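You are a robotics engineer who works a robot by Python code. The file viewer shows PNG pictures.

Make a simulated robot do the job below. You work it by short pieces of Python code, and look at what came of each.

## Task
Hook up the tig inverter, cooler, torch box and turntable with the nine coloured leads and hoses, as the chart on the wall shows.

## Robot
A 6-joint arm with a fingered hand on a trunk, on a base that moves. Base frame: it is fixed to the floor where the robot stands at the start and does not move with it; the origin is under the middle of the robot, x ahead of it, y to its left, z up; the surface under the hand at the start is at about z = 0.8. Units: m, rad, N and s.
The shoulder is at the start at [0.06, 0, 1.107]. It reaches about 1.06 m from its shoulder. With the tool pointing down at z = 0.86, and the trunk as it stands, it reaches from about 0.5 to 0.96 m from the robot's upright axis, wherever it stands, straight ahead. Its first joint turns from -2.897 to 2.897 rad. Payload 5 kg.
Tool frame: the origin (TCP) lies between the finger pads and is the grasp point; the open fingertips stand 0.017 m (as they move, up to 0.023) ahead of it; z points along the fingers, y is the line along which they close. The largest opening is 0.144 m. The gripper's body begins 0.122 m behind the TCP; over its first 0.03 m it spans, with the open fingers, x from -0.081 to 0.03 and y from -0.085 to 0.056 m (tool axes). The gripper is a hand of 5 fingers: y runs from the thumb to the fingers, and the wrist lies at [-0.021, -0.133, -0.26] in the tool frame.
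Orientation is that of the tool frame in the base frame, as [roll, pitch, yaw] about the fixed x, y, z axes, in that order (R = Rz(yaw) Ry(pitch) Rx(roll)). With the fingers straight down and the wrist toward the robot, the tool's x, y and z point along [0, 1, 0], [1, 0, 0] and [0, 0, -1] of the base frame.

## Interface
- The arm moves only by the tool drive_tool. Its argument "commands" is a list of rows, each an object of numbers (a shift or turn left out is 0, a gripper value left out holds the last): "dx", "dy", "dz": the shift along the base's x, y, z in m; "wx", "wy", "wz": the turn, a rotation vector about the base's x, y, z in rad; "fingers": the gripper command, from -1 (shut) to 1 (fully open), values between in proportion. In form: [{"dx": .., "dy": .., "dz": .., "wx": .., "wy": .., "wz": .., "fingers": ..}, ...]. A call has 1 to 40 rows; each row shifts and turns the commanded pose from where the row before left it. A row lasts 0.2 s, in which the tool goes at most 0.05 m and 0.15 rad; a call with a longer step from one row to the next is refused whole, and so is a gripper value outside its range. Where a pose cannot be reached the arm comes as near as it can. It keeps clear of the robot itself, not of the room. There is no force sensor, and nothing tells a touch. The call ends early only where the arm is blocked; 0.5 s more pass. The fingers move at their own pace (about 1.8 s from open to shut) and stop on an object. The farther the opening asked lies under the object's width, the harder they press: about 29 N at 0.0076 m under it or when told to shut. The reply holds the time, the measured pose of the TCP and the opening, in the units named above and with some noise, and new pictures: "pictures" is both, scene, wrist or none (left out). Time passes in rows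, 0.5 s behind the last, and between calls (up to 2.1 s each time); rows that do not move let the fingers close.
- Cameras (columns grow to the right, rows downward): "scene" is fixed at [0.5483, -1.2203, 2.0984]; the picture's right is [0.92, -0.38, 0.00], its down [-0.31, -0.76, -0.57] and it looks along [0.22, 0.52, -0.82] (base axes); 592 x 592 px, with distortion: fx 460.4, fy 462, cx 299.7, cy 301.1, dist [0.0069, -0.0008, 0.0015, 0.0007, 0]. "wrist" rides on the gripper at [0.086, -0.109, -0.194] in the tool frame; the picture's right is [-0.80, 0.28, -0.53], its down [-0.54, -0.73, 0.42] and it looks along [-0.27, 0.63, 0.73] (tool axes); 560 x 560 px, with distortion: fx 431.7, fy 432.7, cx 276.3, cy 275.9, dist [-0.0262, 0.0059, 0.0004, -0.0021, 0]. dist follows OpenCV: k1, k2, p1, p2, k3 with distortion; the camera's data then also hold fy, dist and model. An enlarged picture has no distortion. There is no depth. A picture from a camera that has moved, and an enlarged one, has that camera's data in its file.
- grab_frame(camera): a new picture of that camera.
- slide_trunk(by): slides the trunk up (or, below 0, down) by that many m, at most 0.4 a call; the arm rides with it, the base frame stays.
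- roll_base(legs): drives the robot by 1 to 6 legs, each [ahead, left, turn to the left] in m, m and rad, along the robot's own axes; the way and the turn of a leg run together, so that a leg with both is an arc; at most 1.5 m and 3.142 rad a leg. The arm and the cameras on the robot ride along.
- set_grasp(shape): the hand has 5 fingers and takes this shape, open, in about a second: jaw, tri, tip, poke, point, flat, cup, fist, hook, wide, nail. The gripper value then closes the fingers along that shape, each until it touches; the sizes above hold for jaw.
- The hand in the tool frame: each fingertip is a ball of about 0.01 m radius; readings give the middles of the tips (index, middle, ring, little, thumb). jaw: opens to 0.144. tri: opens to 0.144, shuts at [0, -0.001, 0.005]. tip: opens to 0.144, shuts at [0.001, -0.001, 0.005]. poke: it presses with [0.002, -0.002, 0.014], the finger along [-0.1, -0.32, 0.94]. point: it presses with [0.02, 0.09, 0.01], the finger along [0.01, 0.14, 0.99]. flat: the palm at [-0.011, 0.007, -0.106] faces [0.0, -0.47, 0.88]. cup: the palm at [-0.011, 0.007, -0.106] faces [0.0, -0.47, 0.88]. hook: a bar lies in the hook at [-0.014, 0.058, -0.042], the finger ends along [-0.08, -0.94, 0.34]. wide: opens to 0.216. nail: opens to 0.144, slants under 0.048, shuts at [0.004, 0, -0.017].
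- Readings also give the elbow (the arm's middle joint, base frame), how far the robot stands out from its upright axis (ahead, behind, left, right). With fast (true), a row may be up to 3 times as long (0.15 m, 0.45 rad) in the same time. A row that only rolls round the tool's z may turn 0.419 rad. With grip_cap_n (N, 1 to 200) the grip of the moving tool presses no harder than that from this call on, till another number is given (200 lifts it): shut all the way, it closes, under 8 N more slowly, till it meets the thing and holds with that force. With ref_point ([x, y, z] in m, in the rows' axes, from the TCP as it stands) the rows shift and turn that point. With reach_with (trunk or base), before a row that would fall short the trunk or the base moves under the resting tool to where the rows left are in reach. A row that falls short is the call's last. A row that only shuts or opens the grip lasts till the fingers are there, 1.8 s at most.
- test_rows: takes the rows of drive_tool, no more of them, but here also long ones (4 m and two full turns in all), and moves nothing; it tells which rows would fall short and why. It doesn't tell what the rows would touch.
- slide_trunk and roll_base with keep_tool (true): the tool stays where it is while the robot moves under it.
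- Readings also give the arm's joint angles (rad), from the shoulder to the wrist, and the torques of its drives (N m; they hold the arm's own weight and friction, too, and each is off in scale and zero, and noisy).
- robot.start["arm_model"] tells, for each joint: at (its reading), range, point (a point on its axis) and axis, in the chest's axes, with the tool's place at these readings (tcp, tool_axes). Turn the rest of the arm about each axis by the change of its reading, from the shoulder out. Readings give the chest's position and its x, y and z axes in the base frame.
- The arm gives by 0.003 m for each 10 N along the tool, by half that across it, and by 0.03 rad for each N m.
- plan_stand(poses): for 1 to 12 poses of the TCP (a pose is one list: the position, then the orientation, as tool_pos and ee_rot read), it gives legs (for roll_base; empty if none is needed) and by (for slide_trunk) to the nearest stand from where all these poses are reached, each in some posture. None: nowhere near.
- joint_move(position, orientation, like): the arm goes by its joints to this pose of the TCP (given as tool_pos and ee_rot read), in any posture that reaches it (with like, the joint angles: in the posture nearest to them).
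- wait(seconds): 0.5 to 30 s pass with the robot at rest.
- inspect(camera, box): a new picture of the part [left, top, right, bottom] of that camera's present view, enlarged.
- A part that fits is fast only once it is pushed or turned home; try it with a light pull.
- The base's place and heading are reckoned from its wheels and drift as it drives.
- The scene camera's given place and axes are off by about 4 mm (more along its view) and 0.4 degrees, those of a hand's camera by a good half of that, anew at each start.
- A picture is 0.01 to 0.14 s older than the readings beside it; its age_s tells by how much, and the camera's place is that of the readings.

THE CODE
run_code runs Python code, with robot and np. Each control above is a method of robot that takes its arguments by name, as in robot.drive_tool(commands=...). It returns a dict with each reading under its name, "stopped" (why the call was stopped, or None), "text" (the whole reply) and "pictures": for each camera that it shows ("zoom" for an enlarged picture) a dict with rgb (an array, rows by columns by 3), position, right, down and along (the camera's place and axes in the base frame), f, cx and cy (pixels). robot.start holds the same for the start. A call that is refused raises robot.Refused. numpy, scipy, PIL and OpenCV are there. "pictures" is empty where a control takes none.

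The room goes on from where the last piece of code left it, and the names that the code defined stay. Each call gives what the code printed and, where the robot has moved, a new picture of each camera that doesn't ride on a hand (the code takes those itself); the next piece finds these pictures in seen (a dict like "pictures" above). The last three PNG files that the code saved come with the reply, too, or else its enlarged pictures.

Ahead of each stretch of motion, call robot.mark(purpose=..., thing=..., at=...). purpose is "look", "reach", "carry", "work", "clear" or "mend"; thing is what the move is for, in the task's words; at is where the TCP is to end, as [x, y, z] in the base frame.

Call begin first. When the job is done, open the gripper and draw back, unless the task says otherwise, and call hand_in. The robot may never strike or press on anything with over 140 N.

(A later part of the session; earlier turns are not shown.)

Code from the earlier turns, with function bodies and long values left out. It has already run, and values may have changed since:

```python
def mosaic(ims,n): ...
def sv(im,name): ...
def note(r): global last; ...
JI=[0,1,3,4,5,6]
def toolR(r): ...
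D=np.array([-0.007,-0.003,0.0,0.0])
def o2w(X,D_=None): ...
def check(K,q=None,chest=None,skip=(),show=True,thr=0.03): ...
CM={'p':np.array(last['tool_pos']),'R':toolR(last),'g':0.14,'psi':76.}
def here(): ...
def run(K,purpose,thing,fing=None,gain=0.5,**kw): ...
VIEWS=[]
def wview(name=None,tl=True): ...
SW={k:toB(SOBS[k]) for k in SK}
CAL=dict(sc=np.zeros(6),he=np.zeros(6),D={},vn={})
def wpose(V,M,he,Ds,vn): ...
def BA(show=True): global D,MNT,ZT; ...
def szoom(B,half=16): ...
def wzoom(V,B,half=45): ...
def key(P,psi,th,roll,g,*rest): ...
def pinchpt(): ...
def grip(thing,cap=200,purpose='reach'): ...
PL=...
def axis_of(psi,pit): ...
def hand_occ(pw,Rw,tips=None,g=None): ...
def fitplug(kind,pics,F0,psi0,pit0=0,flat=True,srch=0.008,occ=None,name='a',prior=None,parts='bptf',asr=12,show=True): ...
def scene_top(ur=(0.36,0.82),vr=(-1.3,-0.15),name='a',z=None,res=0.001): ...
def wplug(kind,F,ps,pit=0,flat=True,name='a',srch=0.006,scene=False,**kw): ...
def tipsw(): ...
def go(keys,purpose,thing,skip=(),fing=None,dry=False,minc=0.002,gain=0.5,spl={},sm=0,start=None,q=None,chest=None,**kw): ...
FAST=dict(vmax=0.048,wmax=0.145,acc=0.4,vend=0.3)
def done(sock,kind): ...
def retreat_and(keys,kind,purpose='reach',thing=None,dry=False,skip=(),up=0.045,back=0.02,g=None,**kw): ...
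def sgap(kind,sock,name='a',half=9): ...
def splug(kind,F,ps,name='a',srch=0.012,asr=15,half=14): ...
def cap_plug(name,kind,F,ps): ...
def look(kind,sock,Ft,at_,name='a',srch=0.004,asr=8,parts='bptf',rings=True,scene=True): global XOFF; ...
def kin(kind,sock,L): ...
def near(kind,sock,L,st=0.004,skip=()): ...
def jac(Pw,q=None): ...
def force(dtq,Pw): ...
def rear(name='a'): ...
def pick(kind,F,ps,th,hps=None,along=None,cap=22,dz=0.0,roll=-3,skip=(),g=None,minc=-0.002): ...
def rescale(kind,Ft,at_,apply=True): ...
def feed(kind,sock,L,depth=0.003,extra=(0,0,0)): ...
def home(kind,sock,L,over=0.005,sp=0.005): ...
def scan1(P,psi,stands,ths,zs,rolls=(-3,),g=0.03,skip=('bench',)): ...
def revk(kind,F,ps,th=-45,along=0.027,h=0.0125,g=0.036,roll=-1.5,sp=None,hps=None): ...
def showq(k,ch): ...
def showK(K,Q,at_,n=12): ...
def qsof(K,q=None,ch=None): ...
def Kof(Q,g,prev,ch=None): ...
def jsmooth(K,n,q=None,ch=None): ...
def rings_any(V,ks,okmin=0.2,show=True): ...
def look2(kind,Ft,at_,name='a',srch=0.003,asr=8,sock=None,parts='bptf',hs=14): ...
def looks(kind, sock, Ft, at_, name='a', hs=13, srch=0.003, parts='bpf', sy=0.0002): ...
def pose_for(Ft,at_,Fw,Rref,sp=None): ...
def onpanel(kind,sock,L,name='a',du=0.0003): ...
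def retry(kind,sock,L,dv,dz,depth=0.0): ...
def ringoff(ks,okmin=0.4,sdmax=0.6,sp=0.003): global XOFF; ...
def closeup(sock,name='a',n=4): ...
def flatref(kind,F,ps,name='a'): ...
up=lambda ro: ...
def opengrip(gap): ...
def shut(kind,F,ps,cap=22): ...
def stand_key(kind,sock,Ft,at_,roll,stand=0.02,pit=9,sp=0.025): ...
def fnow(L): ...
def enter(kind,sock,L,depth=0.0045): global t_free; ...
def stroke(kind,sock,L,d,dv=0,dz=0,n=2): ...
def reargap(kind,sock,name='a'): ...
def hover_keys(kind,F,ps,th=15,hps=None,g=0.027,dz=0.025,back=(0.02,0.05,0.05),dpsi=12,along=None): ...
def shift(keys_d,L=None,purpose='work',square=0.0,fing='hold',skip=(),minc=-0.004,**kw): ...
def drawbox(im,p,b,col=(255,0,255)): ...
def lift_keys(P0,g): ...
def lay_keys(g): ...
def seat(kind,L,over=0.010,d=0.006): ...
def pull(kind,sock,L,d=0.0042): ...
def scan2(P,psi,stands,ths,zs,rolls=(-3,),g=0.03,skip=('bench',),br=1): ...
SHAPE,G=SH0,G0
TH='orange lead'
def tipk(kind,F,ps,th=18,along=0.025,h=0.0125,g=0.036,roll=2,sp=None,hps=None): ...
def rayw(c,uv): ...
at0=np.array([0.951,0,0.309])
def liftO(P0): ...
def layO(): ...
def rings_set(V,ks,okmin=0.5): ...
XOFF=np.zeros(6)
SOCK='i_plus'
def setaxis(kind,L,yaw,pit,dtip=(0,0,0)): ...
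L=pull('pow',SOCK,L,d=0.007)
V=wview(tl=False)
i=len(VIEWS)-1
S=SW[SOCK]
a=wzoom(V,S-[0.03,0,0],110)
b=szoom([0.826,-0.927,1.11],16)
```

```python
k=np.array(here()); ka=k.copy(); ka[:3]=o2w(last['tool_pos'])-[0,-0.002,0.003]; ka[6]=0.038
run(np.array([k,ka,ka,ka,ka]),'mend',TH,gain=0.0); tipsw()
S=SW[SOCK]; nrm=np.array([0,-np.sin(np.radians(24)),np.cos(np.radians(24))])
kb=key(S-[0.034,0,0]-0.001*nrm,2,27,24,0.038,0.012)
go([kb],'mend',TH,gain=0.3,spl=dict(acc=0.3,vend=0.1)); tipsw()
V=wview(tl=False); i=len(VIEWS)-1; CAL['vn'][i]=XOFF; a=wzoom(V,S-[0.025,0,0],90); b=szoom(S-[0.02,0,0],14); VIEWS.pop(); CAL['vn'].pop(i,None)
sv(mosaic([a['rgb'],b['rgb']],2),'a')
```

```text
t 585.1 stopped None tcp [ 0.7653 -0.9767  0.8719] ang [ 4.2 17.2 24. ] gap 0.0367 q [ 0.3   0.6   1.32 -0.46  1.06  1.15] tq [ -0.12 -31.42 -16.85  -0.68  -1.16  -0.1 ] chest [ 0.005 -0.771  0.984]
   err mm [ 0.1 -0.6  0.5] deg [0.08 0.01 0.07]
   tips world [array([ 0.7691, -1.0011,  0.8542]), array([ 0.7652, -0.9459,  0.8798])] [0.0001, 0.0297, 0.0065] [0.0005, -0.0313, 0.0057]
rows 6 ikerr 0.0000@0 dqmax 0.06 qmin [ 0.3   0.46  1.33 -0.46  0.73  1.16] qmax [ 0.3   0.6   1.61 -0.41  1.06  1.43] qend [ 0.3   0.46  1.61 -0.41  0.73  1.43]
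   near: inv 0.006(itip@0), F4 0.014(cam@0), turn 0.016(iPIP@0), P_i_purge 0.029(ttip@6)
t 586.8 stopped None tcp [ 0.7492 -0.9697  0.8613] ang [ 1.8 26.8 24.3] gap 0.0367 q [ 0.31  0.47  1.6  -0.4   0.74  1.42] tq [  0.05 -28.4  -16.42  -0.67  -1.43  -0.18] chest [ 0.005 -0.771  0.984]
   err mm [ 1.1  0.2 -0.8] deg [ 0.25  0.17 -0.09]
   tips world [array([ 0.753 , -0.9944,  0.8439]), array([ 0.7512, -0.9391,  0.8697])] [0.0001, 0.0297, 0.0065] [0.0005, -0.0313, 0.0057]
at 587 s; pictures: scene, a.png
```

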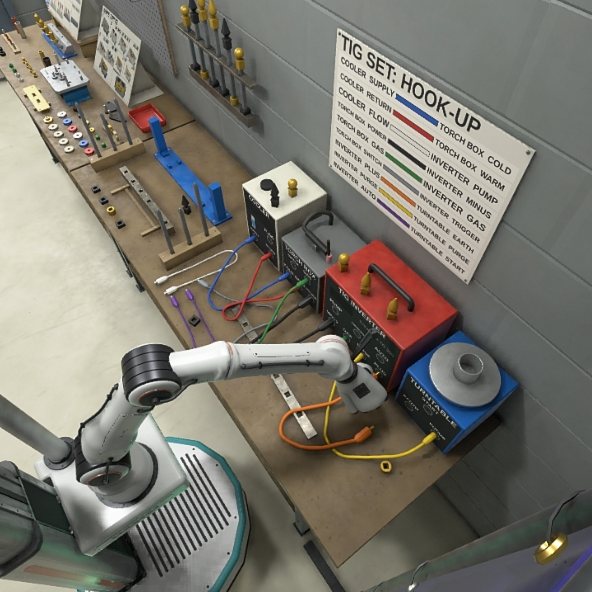

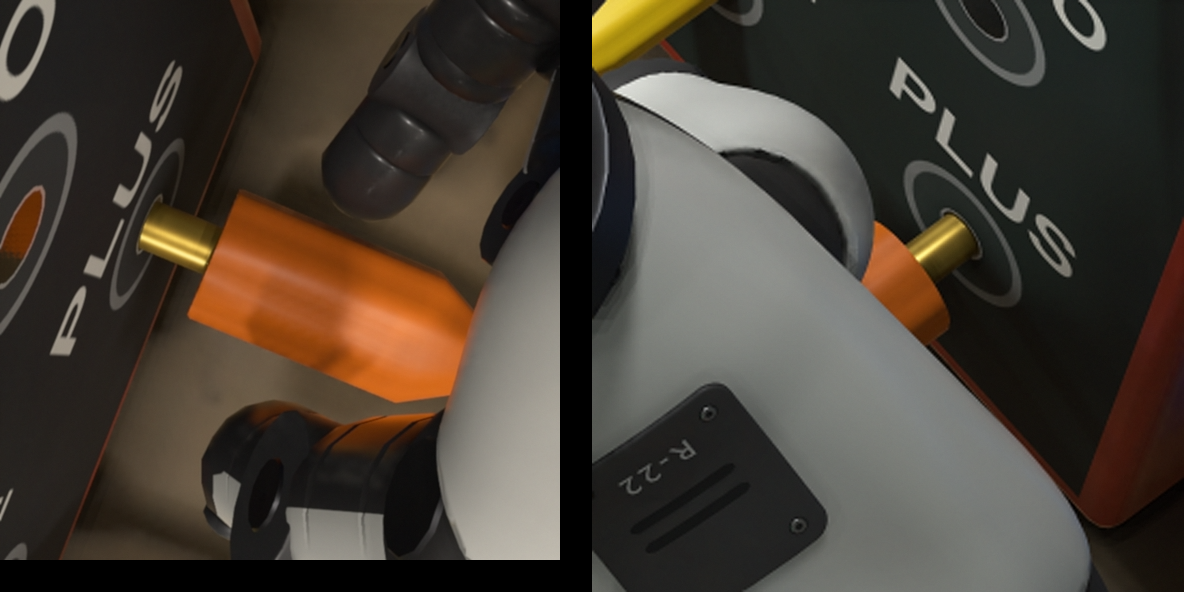

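```python
ringoff(['i_plus','i_auto','u_earth'])
V=wview(tl=False); i=len(VIEWS)-1; CAL['vn'][i]=XOFF; pw,Rw,pc,_=wpose(V,MNT,CAL['he'],D,XOFF)
F0=S+[-0.013,0,-0.002]; pics=[wzoom(V,F0-[0.008,0,0],85),szoom(F0,13)]
def prior(y):
    a=axis_of(y[3],y[4]); c=y[:3]+a*(S[0]-y[0])/a[0]; return [(c[1]-S[1])/0.0004,(c[2]-S[2]+0.0003)/0.0004]
Fp,psp,pitp=fitplug('pow',pics,F0,3,10,flat=False,srch=0.003,asr=8,occ=hand_occ(pw,Rw),name='a',prior=prior,parts='btf'); VIEWS.pop(); CAL['vn'].pop(i,None)
ap=axis_of(np.radians(psp),np.radians(pitp)); print((Fp-S)*1000,psp,pitp); c=pw+Rw@G; print('pinch-axis', (Rw.T@(Fp-0.027*ap-c)*1000).round(1), (c-pinchpt())*1000)
```

```text
i_plus [ 0.  -1.1  2.9] 0.0146 0.88 0.05 True
      i_auto [ 0.  -1.2  1.9] 0.0146 1.0 0.03 True
      u_earth [0.  0.2 2.2] 0.0146 1.0 0.03 True
   rings ['i_plus', 'i_auto', 'u_earth'] shift [-0.9  1.   0.2] res 0.2
plug face [ 0.7728 -0.9681  0.8572] psi -2.5 pitch 8.5 n [41, 16] inl 0.93 sd mm [0.09 0.06 0.27] [0.2 0.5]
[-12.2379   0.7275  -2.5872] -2.4876605738755058 8.539352295582285
pinch-axis [-6.8  2.2  2.5] [-0.3055  1.3852  0.3012]
at 587 s; pictures: a.png
```

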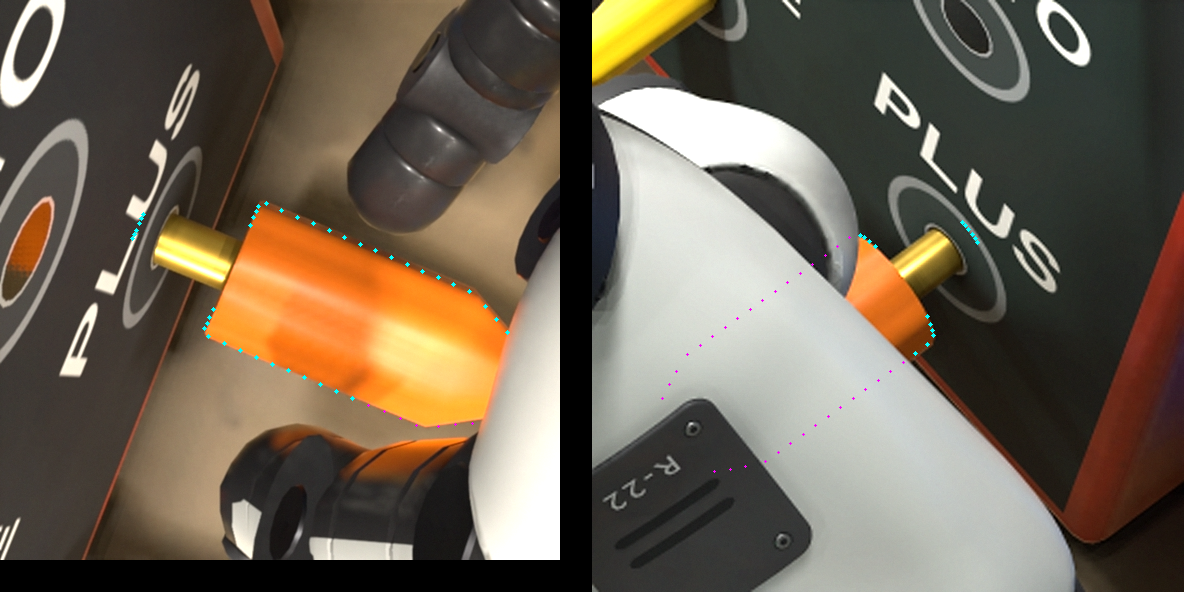

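```python
off=c-pinchpt(); tg=Fp-0.027*ap+0.0015*Rw[:,2]
kb=key(tg-off,1.0,27,24,0.032,0.005)
go([kb],'mend',TH,gain=0.0,spl=dict(acc=0.3,vend=0.1)); t_free=np.array(last['joint torques'])[JI]
grip(TH,cap=16,purpose='mend'); tipsw(); CM['g']=0.024
V=dict(w=robot.grab_frame(camera='wrist')['pictures']['wrist'],p=np.array(last['tool_pos']),R=toolR(last)); pw,Rw,_,_=wpose(V,MNT,CAL['he'],D,XOFF)
L=look('pow',SOCK,Rw.T@(Fp-pw),Rw.T@ap,srch=0.002,asr=5,parts='bf'); print(fnow(L)); cc=L['Ft']-L['at']*np.dot(L['Ft']-G,L['at'])-G; print(cc*1000)
```

```text
rows 2 ikerr 0.0000@2 dqmax 0.02 qmin [ 0.3   0.46  1.61 -0.42  0.71  1.43] qmax [ 0.3   0.46  1.63 -0.4   0.74  1.48] qend [ 0.3   0.46  1.63 -0.42  0.71  1.48]
   near: inv 0.023(itip@0), P_i_purge 0.029(ttip@0)
t 587.6 stopped None tcp [ 0.7431 -0.97    0.8557] ang [ 1.1 26.9 24.1] gap 0.031 q [ 0.3   0.46  1.63 -0.41  0.72  1.46] tq [  0.11 -27.65 -16.57  -0.58  -1.38  -0.17] chest [ 0.005 -0.771  0.984]
   err mm [-1.  -0.8  0.8] deg [0.08 0.08 0.15]
t 588.9 stopped None tcp [ 0.7429 -0.9696  0.8553] ang [ 1.2 26.9 24.1] gap 0.0177 q [ 0.3   0.46  1.63 -0.41  0.72  1.46] tq [  0.33 -28.82 -16.31  -0.65  -1.51  -0.07] chest [ 0.005 -0.771  0.984]
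   tips [0.0011, 0.0175, 0.0062] [0.0007, -0.0207, 0.0039]
   tips world [array([ 0.747 , -0.9835,  0.8436]), array([ 0.7449, -0.9494,  0.8609])] [0.0011, 0.0175, 0.0062] [0.0007, -0.0207, 0.0039]
   rings ['i_plus', 'i_auto', 'u_earth'] shift [-0.2  1.   0.4] res 0.1
plug face [ 0.773  -0.9677  0.8563] psi -1.9 pitch 7.7 n [31, 15] inl 0.87 sd mm [0.13 0.07 0.36] [0.2 1.1]
   tip-socket mm [ 5.3  0.5 -1.2] face gap 12.0 | in tool [ 0.0271 -0.0007  0.0126] [ 0.948 -0.006  0.318] th 18.5 e 0.6 along 27.3 | tool-cmd [-1.   0.7  0.2]
[ 0.4  0.4 -0.9]
[ 0.1936 -0.5093 -0.5874]
at 589 s; pictures: scene, a.png
```

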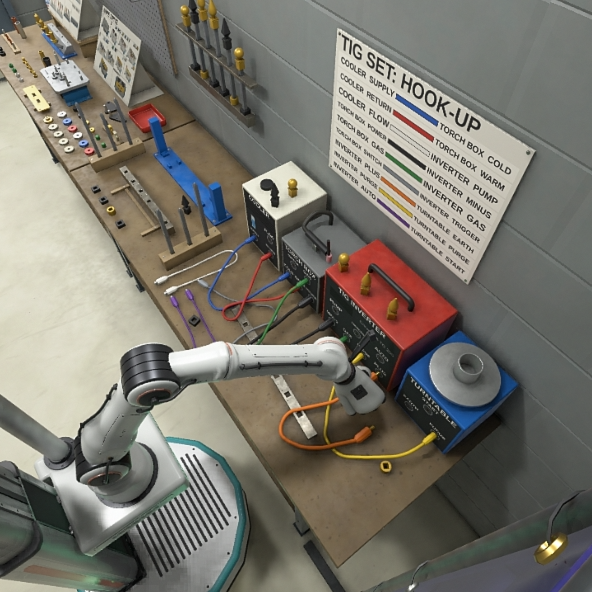

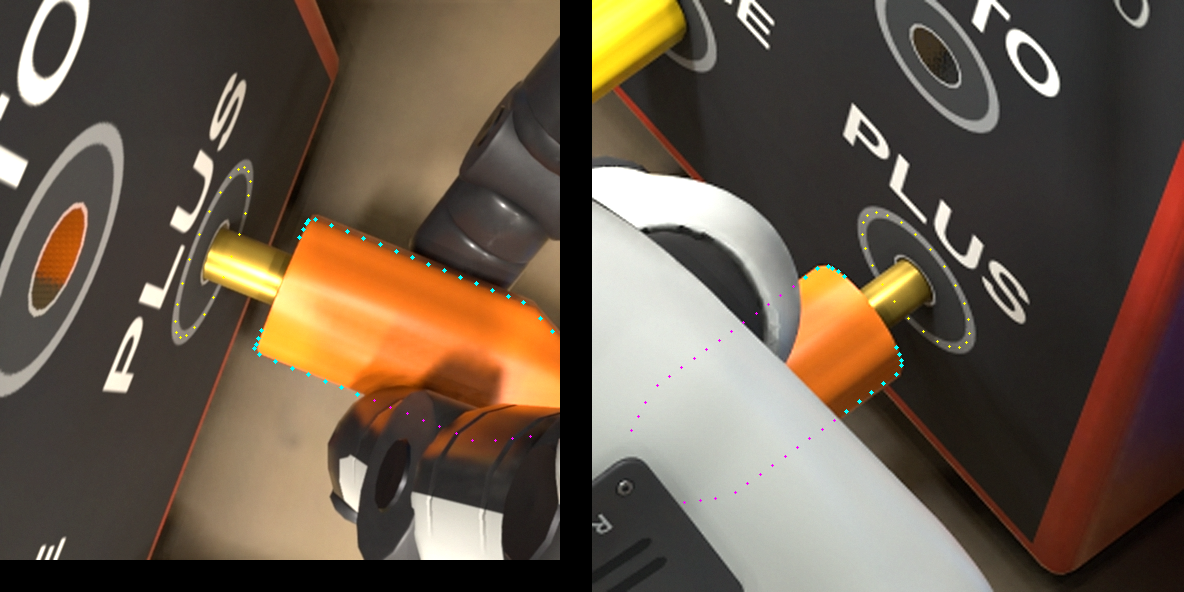

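```python
AXT=axis_of(0,np.radians(0.5))
shift([([0.001,-0.0002,0.0006],0.003),([0.004,-0.0003,0.0007],0.003)],L,square=1.0,purpose='mend'); tipsw(); print('   force',fnow(L)); L=kin('pow',SOCK,L)
V=wview(tl=False); i=len(VIEWS)-1; CAL['vn'][i]=XOFF; a=wzoom(V,S-[0.025,0,0],90); b=szoom(S-[0.02,0,0],14); VIEWS.pop(); CAL['vn'].pop(i,None)
sv(mosaic([a['rgb'],b['rgb']],2),'a')
```

```text
rows 16 ikerr 0.0000@16 dqmax 0.02 qmin [ 0.29  0.46  1.46 -0.47  0.71  1.32] qmax [ 0.3   0.53  1.63 -0.42  0.96  1.48] qend [ 0.29  0.53  1.46 -0.47  0.96  1.32]
   near: inv 0.025(itip@16)
t 592.5 stopped None tcp [ 0.7462 -0.9708  0.8601] ang [-0.2 19.1 24.1] gap 0.0174 q [ 0.3   0.53  1.47 -0.47  0.96  1.32] tq [ -1.55 -30.76 -20.    -0.33  -2.43   0.2 ] chest [ 0.004 -0.771  0.984]
   err mm [-1.9  0.3 -1.4] deg [0.05 0.09 0.11]
   tips world [array([ 0.7492, -0.9859,  0.8473]), array([ 0.7458, -0.9504,  0.8645])] [0.001, 0.019, 0.0062] [-0.0019, -0.0204, 0.0039]
   force [-4.  -0.3 -3.5]
   by kinematics: tip-socket [ 8.   0.1 -1.9] gap 9.5 axis [-0.1  0.6]
at 592 s; pictures: scene, a.png
```

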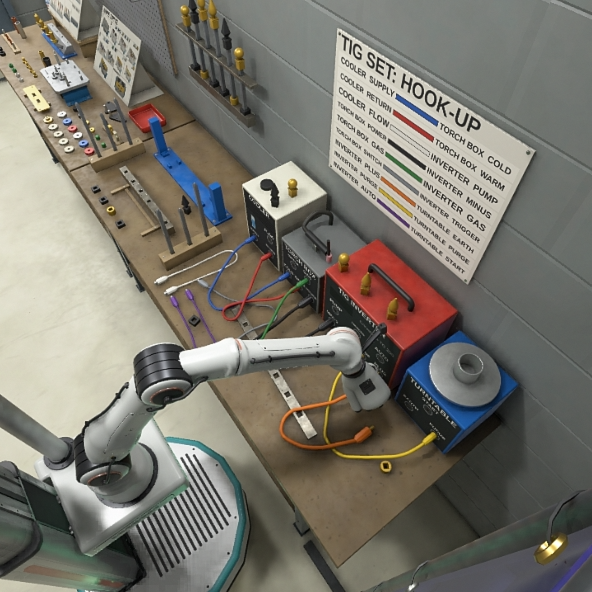

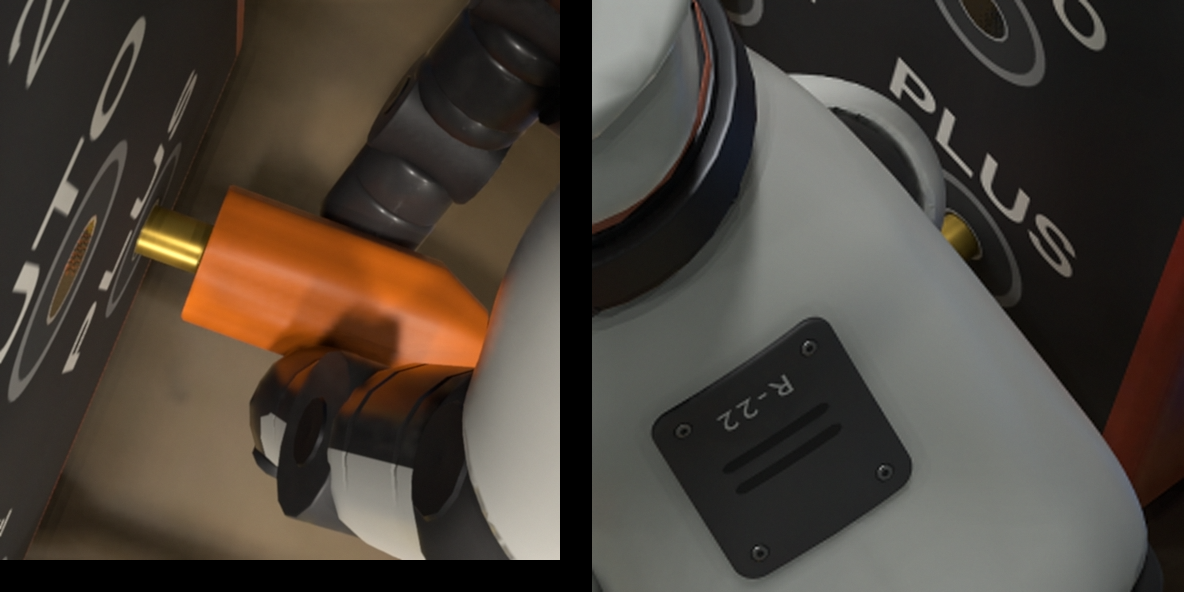

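```python
k=np.array(here()); P=pinchpt()+[-0.002,0,0.0008]
k1=key(P,k[3],k[4]+3,k[5],k[6],0.004); k2=key(P+[0,0,0.0004],1,43,20,k[6],0.02)
K=go([k1,k2],'mend',TH,fing='hold',gain=0,spl=dict(acc=0.3,vend=0.1),dry=True); showK(K,go.Q,at0,n=6)
go([k1,k2],'mend',TH,fing='hold',gain=0,spl=dict(acc=0.3,vend=0.1)); tipsw()
def insock(kind,sock,gap,name='a',parts='bf',ks=None):
    global XOFF
    S=SW[sock]
    if ks: ringoff(ks)
    V=wview(tl=False); i=len(VIEWS)-1; CAL['vn'][i]=XOFF; pw,Rw,pc,_=wpose(V,MNT,CAL['he'],D,XOFF); F0=S-[gap,0,0]; pics=[wzoom(V,F0-[0.008,0,0],85),szoom(F0,13)]
    def prior(y):
        a=axis_of(y[3],y[4]); c=y[:3]+a*(S[0]-y[0])/a[0]; return [(c[1]-S[1])/0.0006,(c[2]-S[2])/0.0006]
    F,ps,pit=fitplug(kind,pics,F0,0,2,flat=False,srch=0.003,asr=6,occ=hand_occ(pw,Rw),name=name,prior=prior,parts=parts); VIEWS.pop(); CAL['vn'].pop(i,None)
    a=axis_of(np.radians(ps),np.radians(pit)); Ft2=Rw.T@(F-pw); at2=Rw.T@a; cc=Ft2-at2*np.dot(Ft2-G,at2)-G
    print('   face-socket',((F-S)*1000).round(1),'axis off pinch',(cc*1000).round(1),'along %.1f'%(np.dot(Ft2-G,at2)*1000),'pinch-socket',((pw+Rw@G-S)*1000).round(1))
    return dict(F=F,a=a,tip=F+PL[kind]['Lp']*a,Ft=Ft2,at=at2,pw=pw,Rw=Rw)
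L=insock('pow',SOCK,0.012,ks=['i_plus','i_auto','u_earth','i_trigger'])
```

```text
rows 12 ikerr 0.0000@9 dqmax 0.20 qmin [ 0.27  0.36  1.46 -0.88  0.32  1.32] qmax [ 0.29  0.53  1.89 -0.46  0.96  2.29] qend [ 0.27  0.36  1.89 -0.88  0.32  2.29]
   near: inv 0.025(itip@0)
      [ 0.748 -0.971  0.862] [-0. 19. 24.] pin [ 1.   -0.01  0.02] [ 0.29  0.53  1.46 -0.47  0.96  1.32]
      [ 0.747 -0.971  0.862] [-0. 20. 24.] pin [ 1.   -0.02  0.04] [ 0.29  0.52  1.49 -0.47  0.93  1.35]
      [ 0.746 -0.971  0.862] [-0. 22. 24.] pin [ 1.   -0.03  0.06] [ 0.29  0.5   1.52 -0.46  0.89  1.38]
      [ 0.746 -0.971  0.862] [-0. 25. 23.] pin [ 0.99 -0.05  0.12] [ 0.29  0.47  1.59 -0.46  0.78  1.47]
      [ 0.745 -0.971  0.862] [ 0. 32. 22.] pin [ 0.97 -0.08  0.22] [ 0.29  0.42  1.71 -0.5   0.6   1.67]
      [ 0.745 -0.971  0.862] [ 1. 38. 21.] pin [ 0.94 -0.11  0.32] [ 0.28  0.38  1.82 -0.64  0.43  1.95]
      [ 0.745 -0.97   0.862] [ 1. 43. 20.] pin [ 0.91 -0.13  0.4 ] [ 0.27  0.36  1.89 -0.88  0.32  2.29]
      [ 0.745 -0.97   0.862] [ 1. 43. 20.] pin [ 0.91 -0.13  0.4 ] [ 0.27  0.36  1.89 -0.88  0.32  2.29]
rows 12 ikerr 0.0000@9 dqmax 0.20 qmin [ 0.27  0.36  1.46 -0.88  0.32  1.32] qmax [ 0.29  0.53  1.89 -0.46  0.96  2.29] qend [ 0.27  0.36  1.89 -0.88  0.32  2.29]
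   near: inv 0.025(itip@0)
t 595.1 stopped None tcp [ 0.7444 -0.9706  0.8604] ang [ 1.1 42.8 20.3] gap 0.0178 q [ 0.28  0.36  1.88 -0.84  0.32  2.24] tq [  0.83 -27.84 -17.7   -0.7   -1.56  -0.02] chest [ 0.005 -0.771  0.984]
   err mm [-0.3 -0.2 -1.2] deg [0.28 0.19 0.21]
   tips world [array([ 0.7493, -0.986 ,  0.8509]), array([ 0.7485, -0.9516,  0.8661])] [0.001, 0.0178, 0.0057] [0.0024, -0.0198, 0.0039]
      i_plus [0.  1.1 0.1] 0.0148 0.79 0.05 True
      i_auto [0.  1.1 0.1] 0.0148 1.0 0.02 True
      u_earth [ 0.   0.7 -0.3] 0.0148 1.0 0.03 True
   rings ['i_plus', 'i_auto', 'u_earth'] shift [ 0.  -0.1 -0.1] res 0.4
plug face [ 0.7758 -0.9687  0.8598] psi 2.4 pitch -1.7 n [30, 32] inl 0.92 sd mm [0.1  0.05 0.24] [0.1 0.5]
   face-socket [-9.2  0.1 -0. ] axis off pinch [ 1.9 -0.4 -2. ] along 27.4 pinch-socket [-36.7  -0.5  -1.9]
at 595 s; pictures: scene, a.png
```

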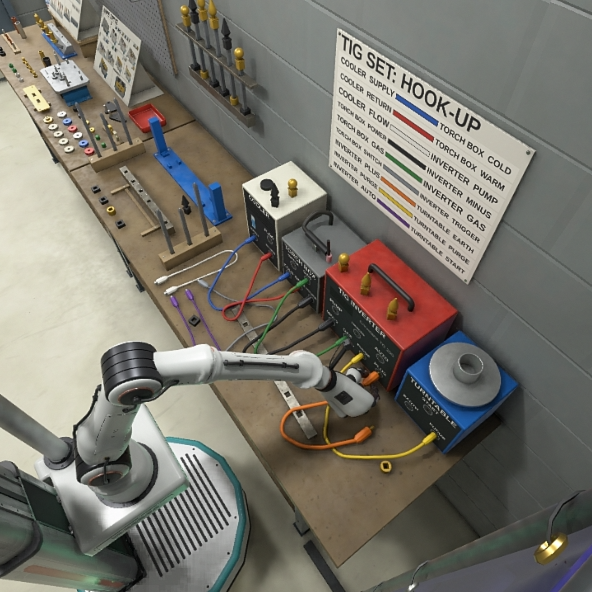

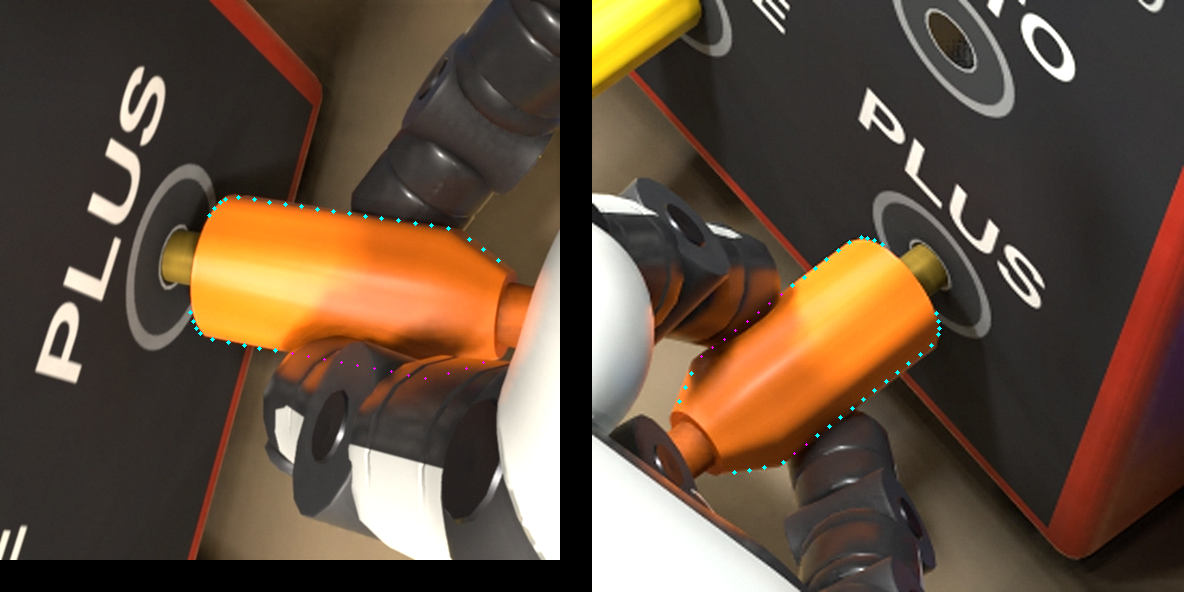

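```python
def stroke(kind,sock,L,d,dv=0,dz=0,n=2,cap=200):
    k=np.array(here()); K=np.array([k+np.r_[np.array([d,dv,dz])*t,0,0,0,0] for t in np.linspace(0,1,n+1)]); check(K[-1:],thr=0.01)
    run(K,'work',TH,fing=-1,gain=0,grip_cap_n=cap); tipsw(); print('   force',fnow(L)); return kin(kind,sock,L)
t_free=np.array(last['joint torques'])[JI]
L=stroke('pow',SOCK,L,0.021,0.0012,0.0,cap=26)
sgap('pow',SOCK,'a',half=12)
```

```text
rows 0 ikerr 0.0000@0 dqmax 0.00 qmin [ 0.26  0.41  1.82 -0.85  0.35  2.25] qmax [ 0.26  0.41  1.82 -0.85  0.35  2.25] qend [ 0.26  0.41  1.82 -0.85  0.35  2.25]
   near: inv 0.005(itip@0)
t 596.0 stopped None tcp [ 0.7562 -0.9702  0.8553] ang [ 0.1 41.8 20.4] gap 0.016 q [ 0.27  0.4   1.83 -0.82  0.36  2.22] tq [ -3.16 -34.26 -28.66  -1.08  -5.39   0.54] chest [ 0.003 -0.772  0.984]
   err mm [-9.6 -1.  -6.3] deg [ 0.38  1.12 -0.51]
   tips world [array([ 0.7658, -0.9852,  0.8495]), array([ 0.7545, -0.9518,  0.8566])] [0.007, 0.0161, 0.0066] [-0.0047, -0.0177, 0.0028]
   force [-16.7  -1.3  -6.2]
   by kinematics: tip-socket [20.2  0.1 -6.4] gap -2.7 axis [ 1.8 -2.5]
   scene gap i_plus 5.3 mm
at 596 s; pictures: scene, a.png
```

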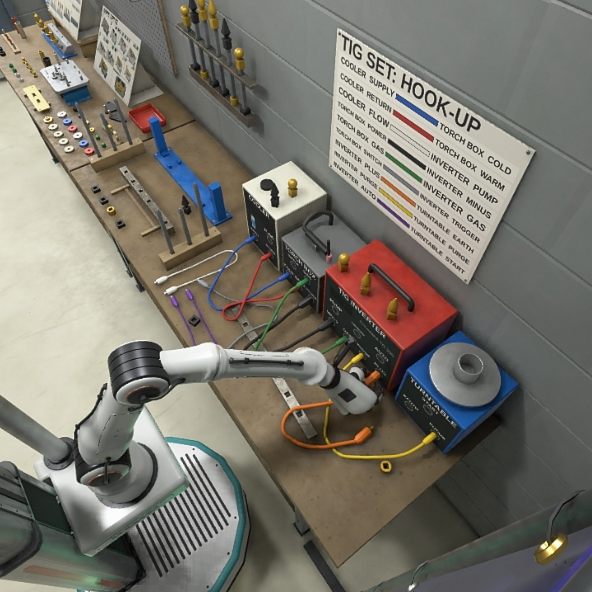

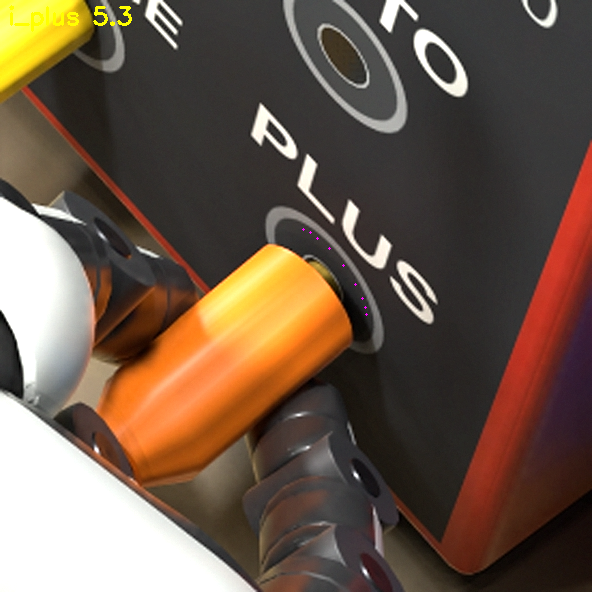

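```python
print(PL['pow']); m=PL['pow']
k=np.array(here()); ka=k.copy(); ka[:3]=o2w(last['tool_pos'])+[-0.002,0,0.003]; ka[6]=0.036
run(np.array([k,ka,ka,ka]),'mend',TH,gain=0.0); tipsw()
al=m['Lb']+0.45*m['Lt']+0.004; tg=S+[-0.0053-al,0,-0.0012]
go([key(tg+[0.008,0,0.0005],1,41,20,0.036,0.012),key(tg,1,40,20,0.030,0.006)],'mend',TH,gain=0.3,spl=dict(acc=0.3,vend=0.1)); tipsw()
L=insock('pow',SOCK,0.0053,ks=['i_auto','u_earth','i_trigger'])
```

```text
{'rb': 0.012, 'Lb': 0.04, 'Lt': 0.0105, 'rt': 0.0068, 'rp': 0.0044, 'Lp': 0.0175}
t 597.0 stopped None tcp [ 0.7539 -0.9701  0.8583] ang [ 1.1 42.8 20.2] gap 0.0373 q [ 0.27  0.39  1.86 -0.84  0.32  2.25] tq [  0.14 -26.22 -15.34  -0.63  -1.43  -0.18] chest [ 0.005 -0.772  0.983]
   err mm [-0.2  0.1  0. ] deg [0.19 0.22 0.19]
   tips world [array([ 0.7622, -0.9947,  0.8471]), array([ 0.7535, -0.9412,  0.8628])] [0.0044, 0.0271, 0.0067] [-0.0038, -0.0287, 0.0043]
rows 4 ikerr 0.0000@2 dqmax 0.06 qmin [ 0.27  0.33  1.86 -0.88  0.33  2.11] qmax [ 0.28  0.38  1.91 -0.76  0.36  2.28] qend [ 0.28  0.33  1.91 -0.76  0.36  2.11]
   near: inv 0.017(itip@0), P_i_purge 0.029(ttip@0)
t 598.3 stopped None tcp [ 0.7273 -0.97    0.8604] ang [ 0.7 39.9 20.2] gap 0.0291 q [ 0.29  0.33  1.91 -0.74  0.36  2.09] tq [ -0.13 -24.01 -16.4   -0.62  -1.41  -0.19] chest [ 0.005 -0.772  0.983]
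   err mm [-0.1 -0.2 -0.8] deg [ 0.17  0.1  -0.22]
   tips world [array([ 0.7307, -0.9867,  0.8513]), array([ 0.7287, -0.9495,  0.8654])] [0.0007, 0.0189, 0.0042] [-0.0002, -0.0209, 0.0029]
      i_auto [ 0.  -0.4  0.7] 0.0147 1.0 0.02 True
      u_earth [0.  0.7 1.5] 0.0147 1.0 0.02 True
   rings ['i_auto', 'u_earth'] shift [-0.8  0.5  0.3] res 0.0
plug face [ 0.7797 -0.9684  0.8598] psi 0.2 pitch 1.7 n [39, 41] inl 0.93 sd mm [0.08 0.06 0.24] [0.1 0.6]
   face-socket [-5.3  0.4  0. ] axis off pinch [ 0.1 -0.2 -0.1] along 50.2 pinch-socket [-55.5   0.1  -1.6]
at 598 s; pictures: scene, a.png
```

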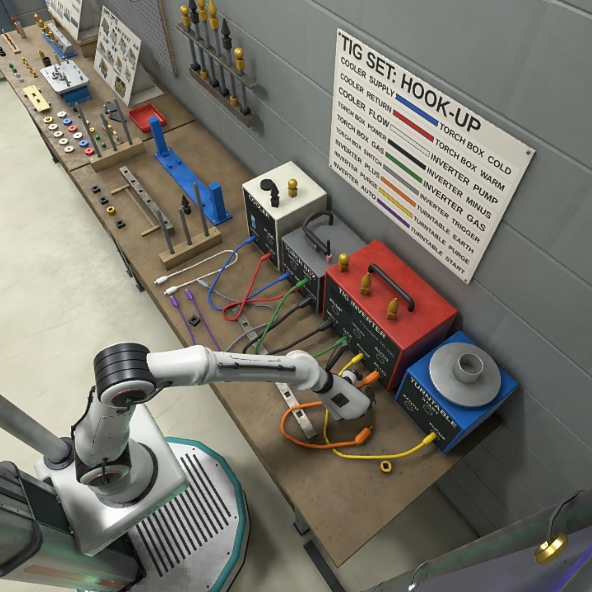

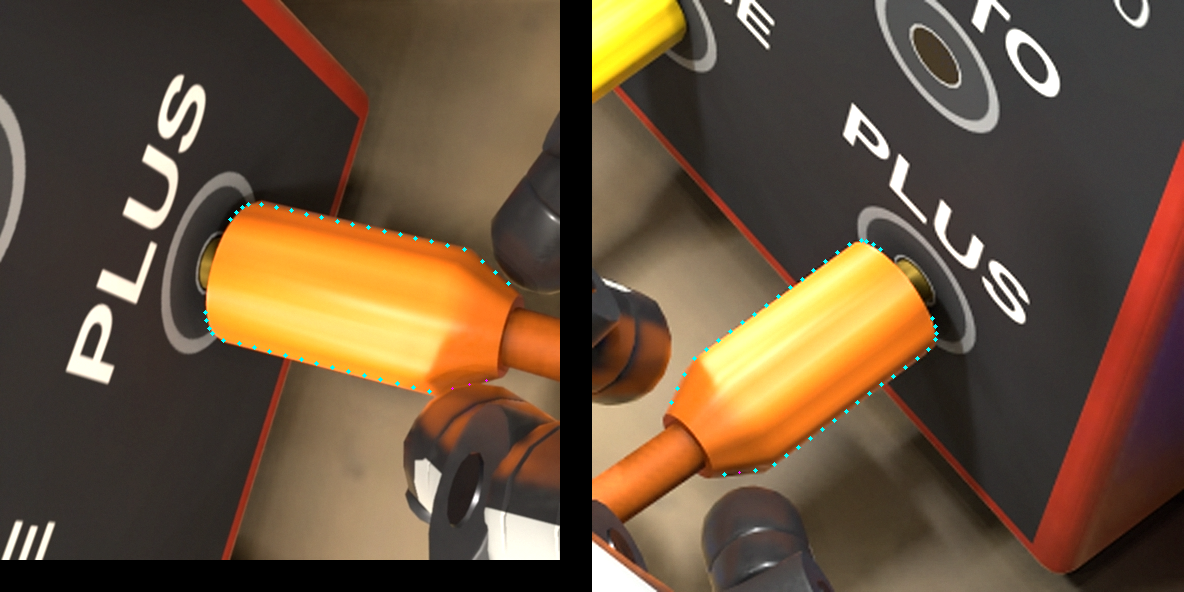

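```python
t_free=np.array(last['joint torques'])[JI]
shift([([0.0015,0,0.0008],0.003)],purpose='mend',fing=None)
grip(TH,cap=20,purpose='mend'); tipsw(); print('   force',fnow(L)); CM['g']=0.016
L=stroke('pow',SOCK,L,0.016,0.0005,0.0025,cap=22)
sgap('pow',SOCK,'a',half=14)
```

```text
rows 1 ikerr 0.0000@0 dqmax 0.01 qmin [ 0.28  0.33  1.91 -0.76  0.36  2.1 ] qmax [ 0.28  0.33  1.91 -0.75  0.37  2.1 ] qend [ 0.28  0.33  1.91 -0.75  0.37  2.1 ]
   near: 
t 598.9 stopped None tcp [ 0.7274 -0.97    0.8617] ang [ 0.8 39.9 20.1] gap 0.0313 q [ 0.29  0.34  1.9  -0.73  0.37  2.08] tq [ -0.29 -24.33 -16.34  -0.7   -1.35  -0.13] chest [ 0.005 -0.772  0.983]
   err mm [-1.4 -0.1 -0.1] deg [ 0.03  0.1  -0.11]
t 600.6 stopped None tcp [ 0.7275 -0.9703  0.8615] ang [ 0.7 39.6 20.2] gap 0.0135 q [ 0.29  0.34  1.9  -0.73  0.37  2.08] tq [ -1.2  -25.85 -17.52  -0.81  -1.96  -0.1 ] chest [ 0.005 -0.772  0.983]
   tips [0.0026, 0.0137, 0.0048] [0.0005, -0.0175, 0.0039]
   tips world [array([ 0.7327, -0.9823,  0.8549]), array([ 0.7302, -0.9529,  0.865 ])] [0.0026, 0.0137, 0.0048] [0.0005, -0.0175, 0.0039]
   force [ 0.1 -1.2 -2.4]
rows 0 ikerr 0.0000@0 dqmax 0.00 qmin [ 0.27  0.36  1.85 -0.73  0.39  2.07] qmax [ 0.27  0.36  1.85 -0.73  0.39  2.07] qend [ 0.27  0.36  1.85 -0.73  0.39  2.07]
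   near: 
t 601.4 stopped None tcp [ 0.7335 -0.9708  0.8624] ang [-0.1 39.1 20.3] gap 0.0132 q [ 0.28  0.36  1.86 -0.72  0.4   2.05] tq [ -6.42 -28.61 -26.76  -0.53  -6.09   0.53] chest [ 0.003 -0.771  0.984]
   err mm [-11.4  -1.4  -1.9] deg [ 0.23  0.81 -0.68]
   tips world [array([ 0.7391, -0.9836,  0.8564]), array([ 0.7349, -0.9536,  0.8657])] [0.0036, 0.0141, 0.0045] [-0.0007, -0.0173, 0.0031]
   force [-21.6  -2.6  -2.7]
   by kinematics: tip-socket [19.  -2.1  1.5] gap -1.5 axis [-0.4  0.9]
   scene gap i_plus -0.3 mm
at 601 s; pictures: scene, a.png
```

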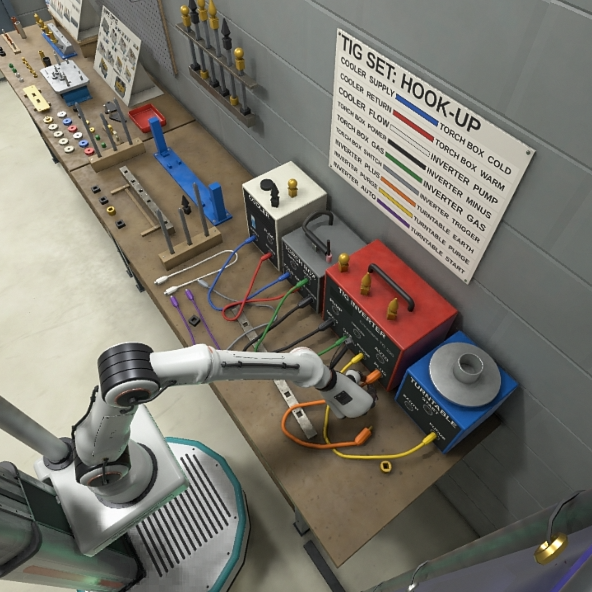

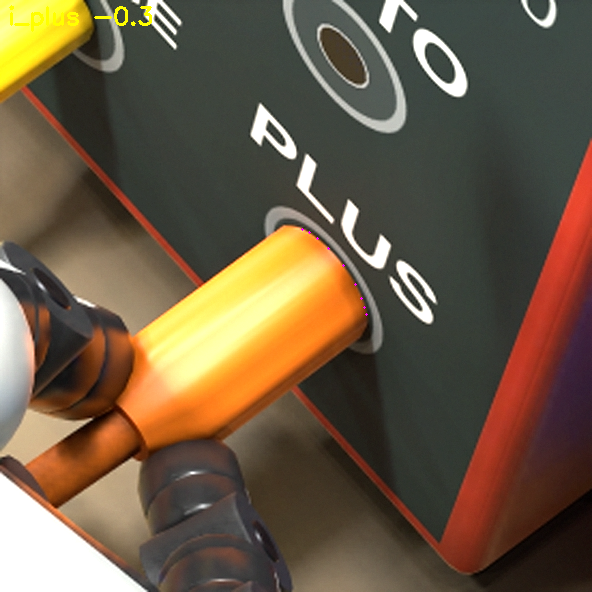

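```python
L=pull('pow',SOCK,L,d=0.0045); tipsw(); sgap('pow',SOCK,'a',half=14); done(SOCK,'pow')
T=scene_top((0.3,0.9),(-1.35,-0.55),'b')
```

```text
rows 4 ikerr 0.0000@0 dqmax 0.01 qmin [ 0.27  0.34  1.84 -0.74  0.37  2.07] qmax [ 0.28  0.37  1.9  -0.73  0.39  2.09] qend [ 0.28  0.34  1.9  -0.74  0.37  2.09]
   near: inv 0.026(itip@0)
t 602.7 stopped None tcp [ 0.7322 -0.9707  0.8631] ang [ 0.5 39.8 20.2] gap 0.0125 q [ 0.28  0.34  1.89 -0.73  0.38  2.08] tq [ -0.8  -26.81 -15.33  -0.6   -1.42  -0.36] chest [ 0.004 -0.772  0.984]
   err mm [ 3.3 -1.3 -1.2] deg [ 0.2   0.17 -0.35]
   force [ 7.4 -3.1 -4.8]
   by kinematics: tip-socket [17.2 -1.   3.2] gap 0.3 axis [-0.1  1.6]
   tips world [array([ 0.7383, -0.9838,  0.8567]), array([ 0.7346, -0.9542,  0.8656])] [0.0036, 0.0146, 0.0049] [-0.0002, -0.0163, 0.0042]
   scene gap i_plus -0.2 mm
at 603 s; pictures: scene, a.png, b.png
```

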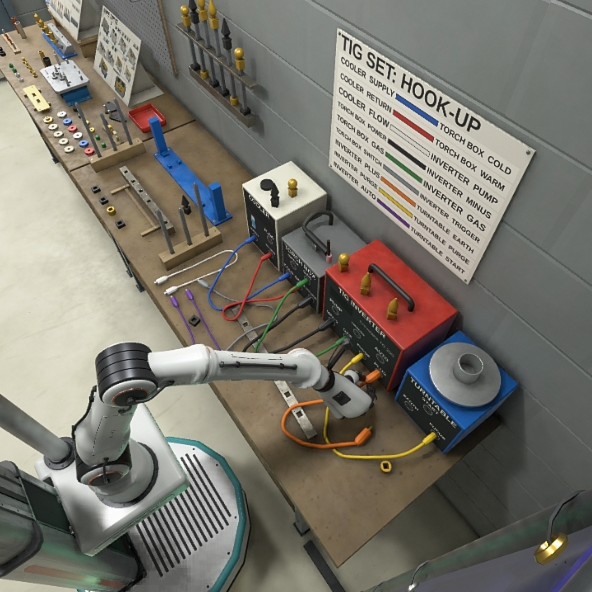

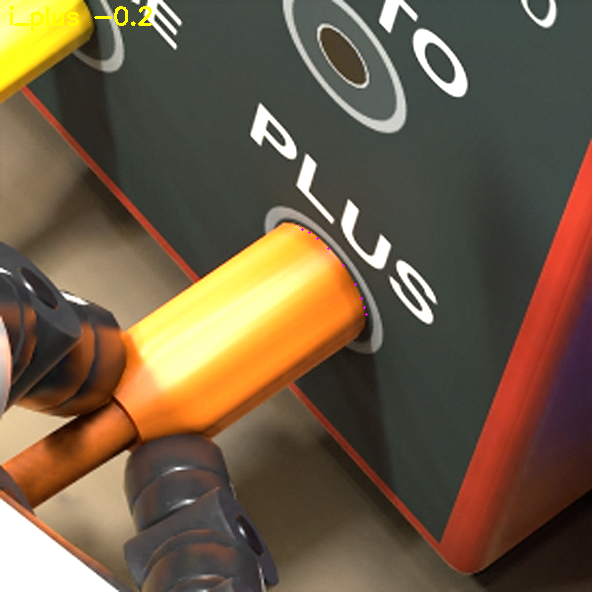

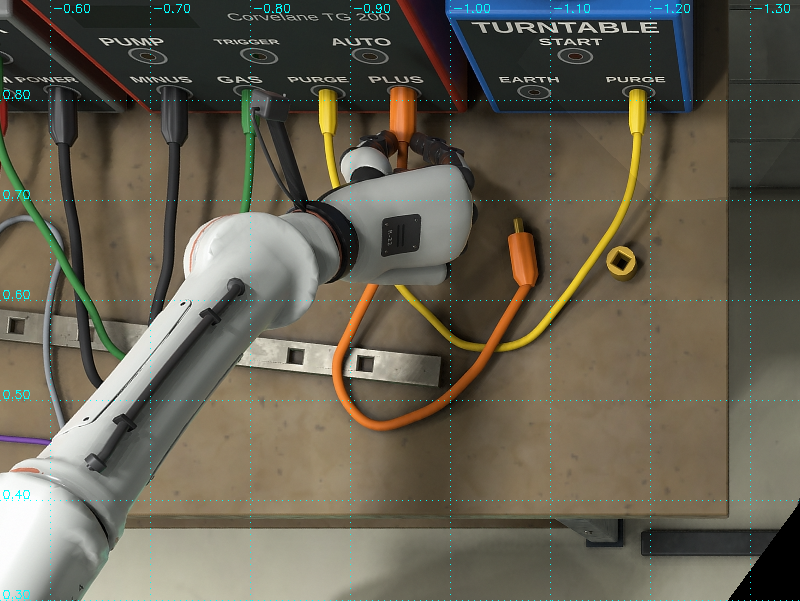

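```python
F,ps=splug('pow',[0.665,-1.072],8,'a'); g=0.036
kh=tipk('pow',F,ps,th=30,along=0.026,h=0.042,roll=-1.5,g=g,sp=0.02)
keys=[key([0.675,-1.03,0.895],6,32,6,g),kh]
K=retreat_and(keys,'pow',up=0.035,back=0.012,g=g,dry=True,**FAST); showK(K,go.Q,at0,n=6)
retreat_and(keys,'pow',up=0.035,back=0.012,g=g,**FAST); tipsw()
o=wplug('pow',F,ps,name='a',srch=0.006,asr=10); VIEWS.pop(); sgap('pow','i_plus','b')
```

```text
plug face [ 0.6622 -1.071   0.8122] psi 8.2 pitch 0.0 n [64] inl 1.00 sd mm [0.1  0.06 0.2 ] [0.1 0.2]
rows 8 ikerr 0.0000@5 dqmax 0.21 qmin [ 0.28  0.21  1.89 -1.64  0.36  1.89] qmax [ 0.43  0.34  2.11 -0.66  0.44  2.5 ] qend [ 0.43  0.24  2.11 -1.64  0.36  2.5 ]
   near: 
      [ 0.732 -0.971  0.863] [ 1. 40. 20.] pin [ 0.93 -0.11  0.35] [ 0.28  0.34  1.89 -0.74  0.37  2.09]
      [ 0.726 -0.977  0.88 ] [ 1. 40. 20.] pin [ 0.93 -0.11  0.35] [ 0.3   0.31  1.89 -0.68  0.39  2.  ]
      [ 0.713 -0.99   0.896] [ 2. 39. 18.] pin [ 0.94 -0.08  0.34] [ 0.32  0.26  1.9  -0.66  0.43  1.9 ]
      [ 0.693 -1.01   0.897] [ 4. 35. 12.] pin [0.96 0.   0.29] [ 0.34  0.24  1.93 -0.79  0.44  1.89]
      [ 0.675 -1.028  0.894] [ 6. 33.  7.] pin [0.97 0.06 0.25] [ 0.36  0.22  1.97 -0.94  0.44  1.93]
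      [ 0.663 -1.041  0.884] [ 6. 32.  4.] pin [0.97 0.09 0.24] [ 0.37  0.21  2.01 -1.08  0.41  2.03]
      [ 0.652 -1.053  0.872] [ 7. 31.  2.] pin [0.97 0.11 0.22] [ 0.39  0.22  2.04 -1.24  0.38  2.16]
      [ 0.643 -1.064  0.858] [ 8. 30.  0.] pin [0.97 0.13 0.22] [ 0.41  0.23  2.08 -1.43  0.36  2.32]
      [ 0.633 -1.075  0.846] [ 8. 30. -2.] pin [0.97 0.14 0.21] [ 0.43  0.24  2.11 -1.64  0.36  2.5 ]
      [ 0.633 -1.075  0.846] [ 8. 30. -2.] pin [0.97 0.14 0.21] [ 0.43  0.24  2.11 -1.64  0.36  2.5 ]
rows 8 ikerr 0.0000@5 dqmax 0.21 qmin [ 0.28  0.21  1.89 -1.64  0.36  1.89] qmax [ 0.43  0.34  2.11 -0.66  0.44  2.5 ] qend [ 0.43  0.24  2.11 -1.64  0.36  2.5 ]
   near: 
t 603.7 stopped None tcp [ 0.7312 -0.9703  0.8621] ang [ 0.9 39.8 20.2] gap 0.0354 q [ 0.29  0.34  1.89 -0.72  0.37  2.07] tq [ -0.11 -24.62 -15.82  -0.67  -1.57  -0.14] chest [ 0.004 -0.771  0.984]
   err mm [-1.   0.5 -1. ] deg [0.15 0.18 0.02]
rows 9 ikerr 0.0000@8 dqmax 0.18 qmin [ 0.28  0.22  1.89 -1.63  0.35  1.88] qmax [ 0.44  0.34  2.1  -0.64  0.44  2.49] qend [ 0.44  0.25  2.1  -1.63  0.35  2.49]
   near: 
t 606.0 stopped None tcp [ 0.6335 -1.0747  0.8468] ang [ 8.6 30.3 -1.1] gap 0.0368 q [ 0.44  0.24  2.1  -1.63  0.34  2.49] tq [ -0.25 -22.87 -15.98  -0.7    0.44  -0.25] chest [ 0.004 -0.771  0.984]
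   err mm [0.1 0.3 1.2] deg [ 0.42 -0.2   0.45]
   tips world [array([ 0.6407, -1.102 ,  0.8421]), array([ 0.6313, -1.045 ,  0.843 ])] [0.0, 0.028, 0.0061] [0.0004, -0.0298, 0.004]
plug face [ 0.6625 -1.0702  0.8122] psi 8.3 pitch 0.1 n [49] inl 1.00 sd mm [0.08 0.09 0.19] [0.1 0.2]
   in tool: face [ 0.0085 -0.0006  0.0447] axis [0.865 0.006 0.502] pinch pt [-0.0156 -0.0007  0.0269] along 0.0266 tool [ 0.633  -1.0745  0.8466]
   scene gap i_plus -0.2 mm
at 606 s; pictures: scene, a.png, b.png
```

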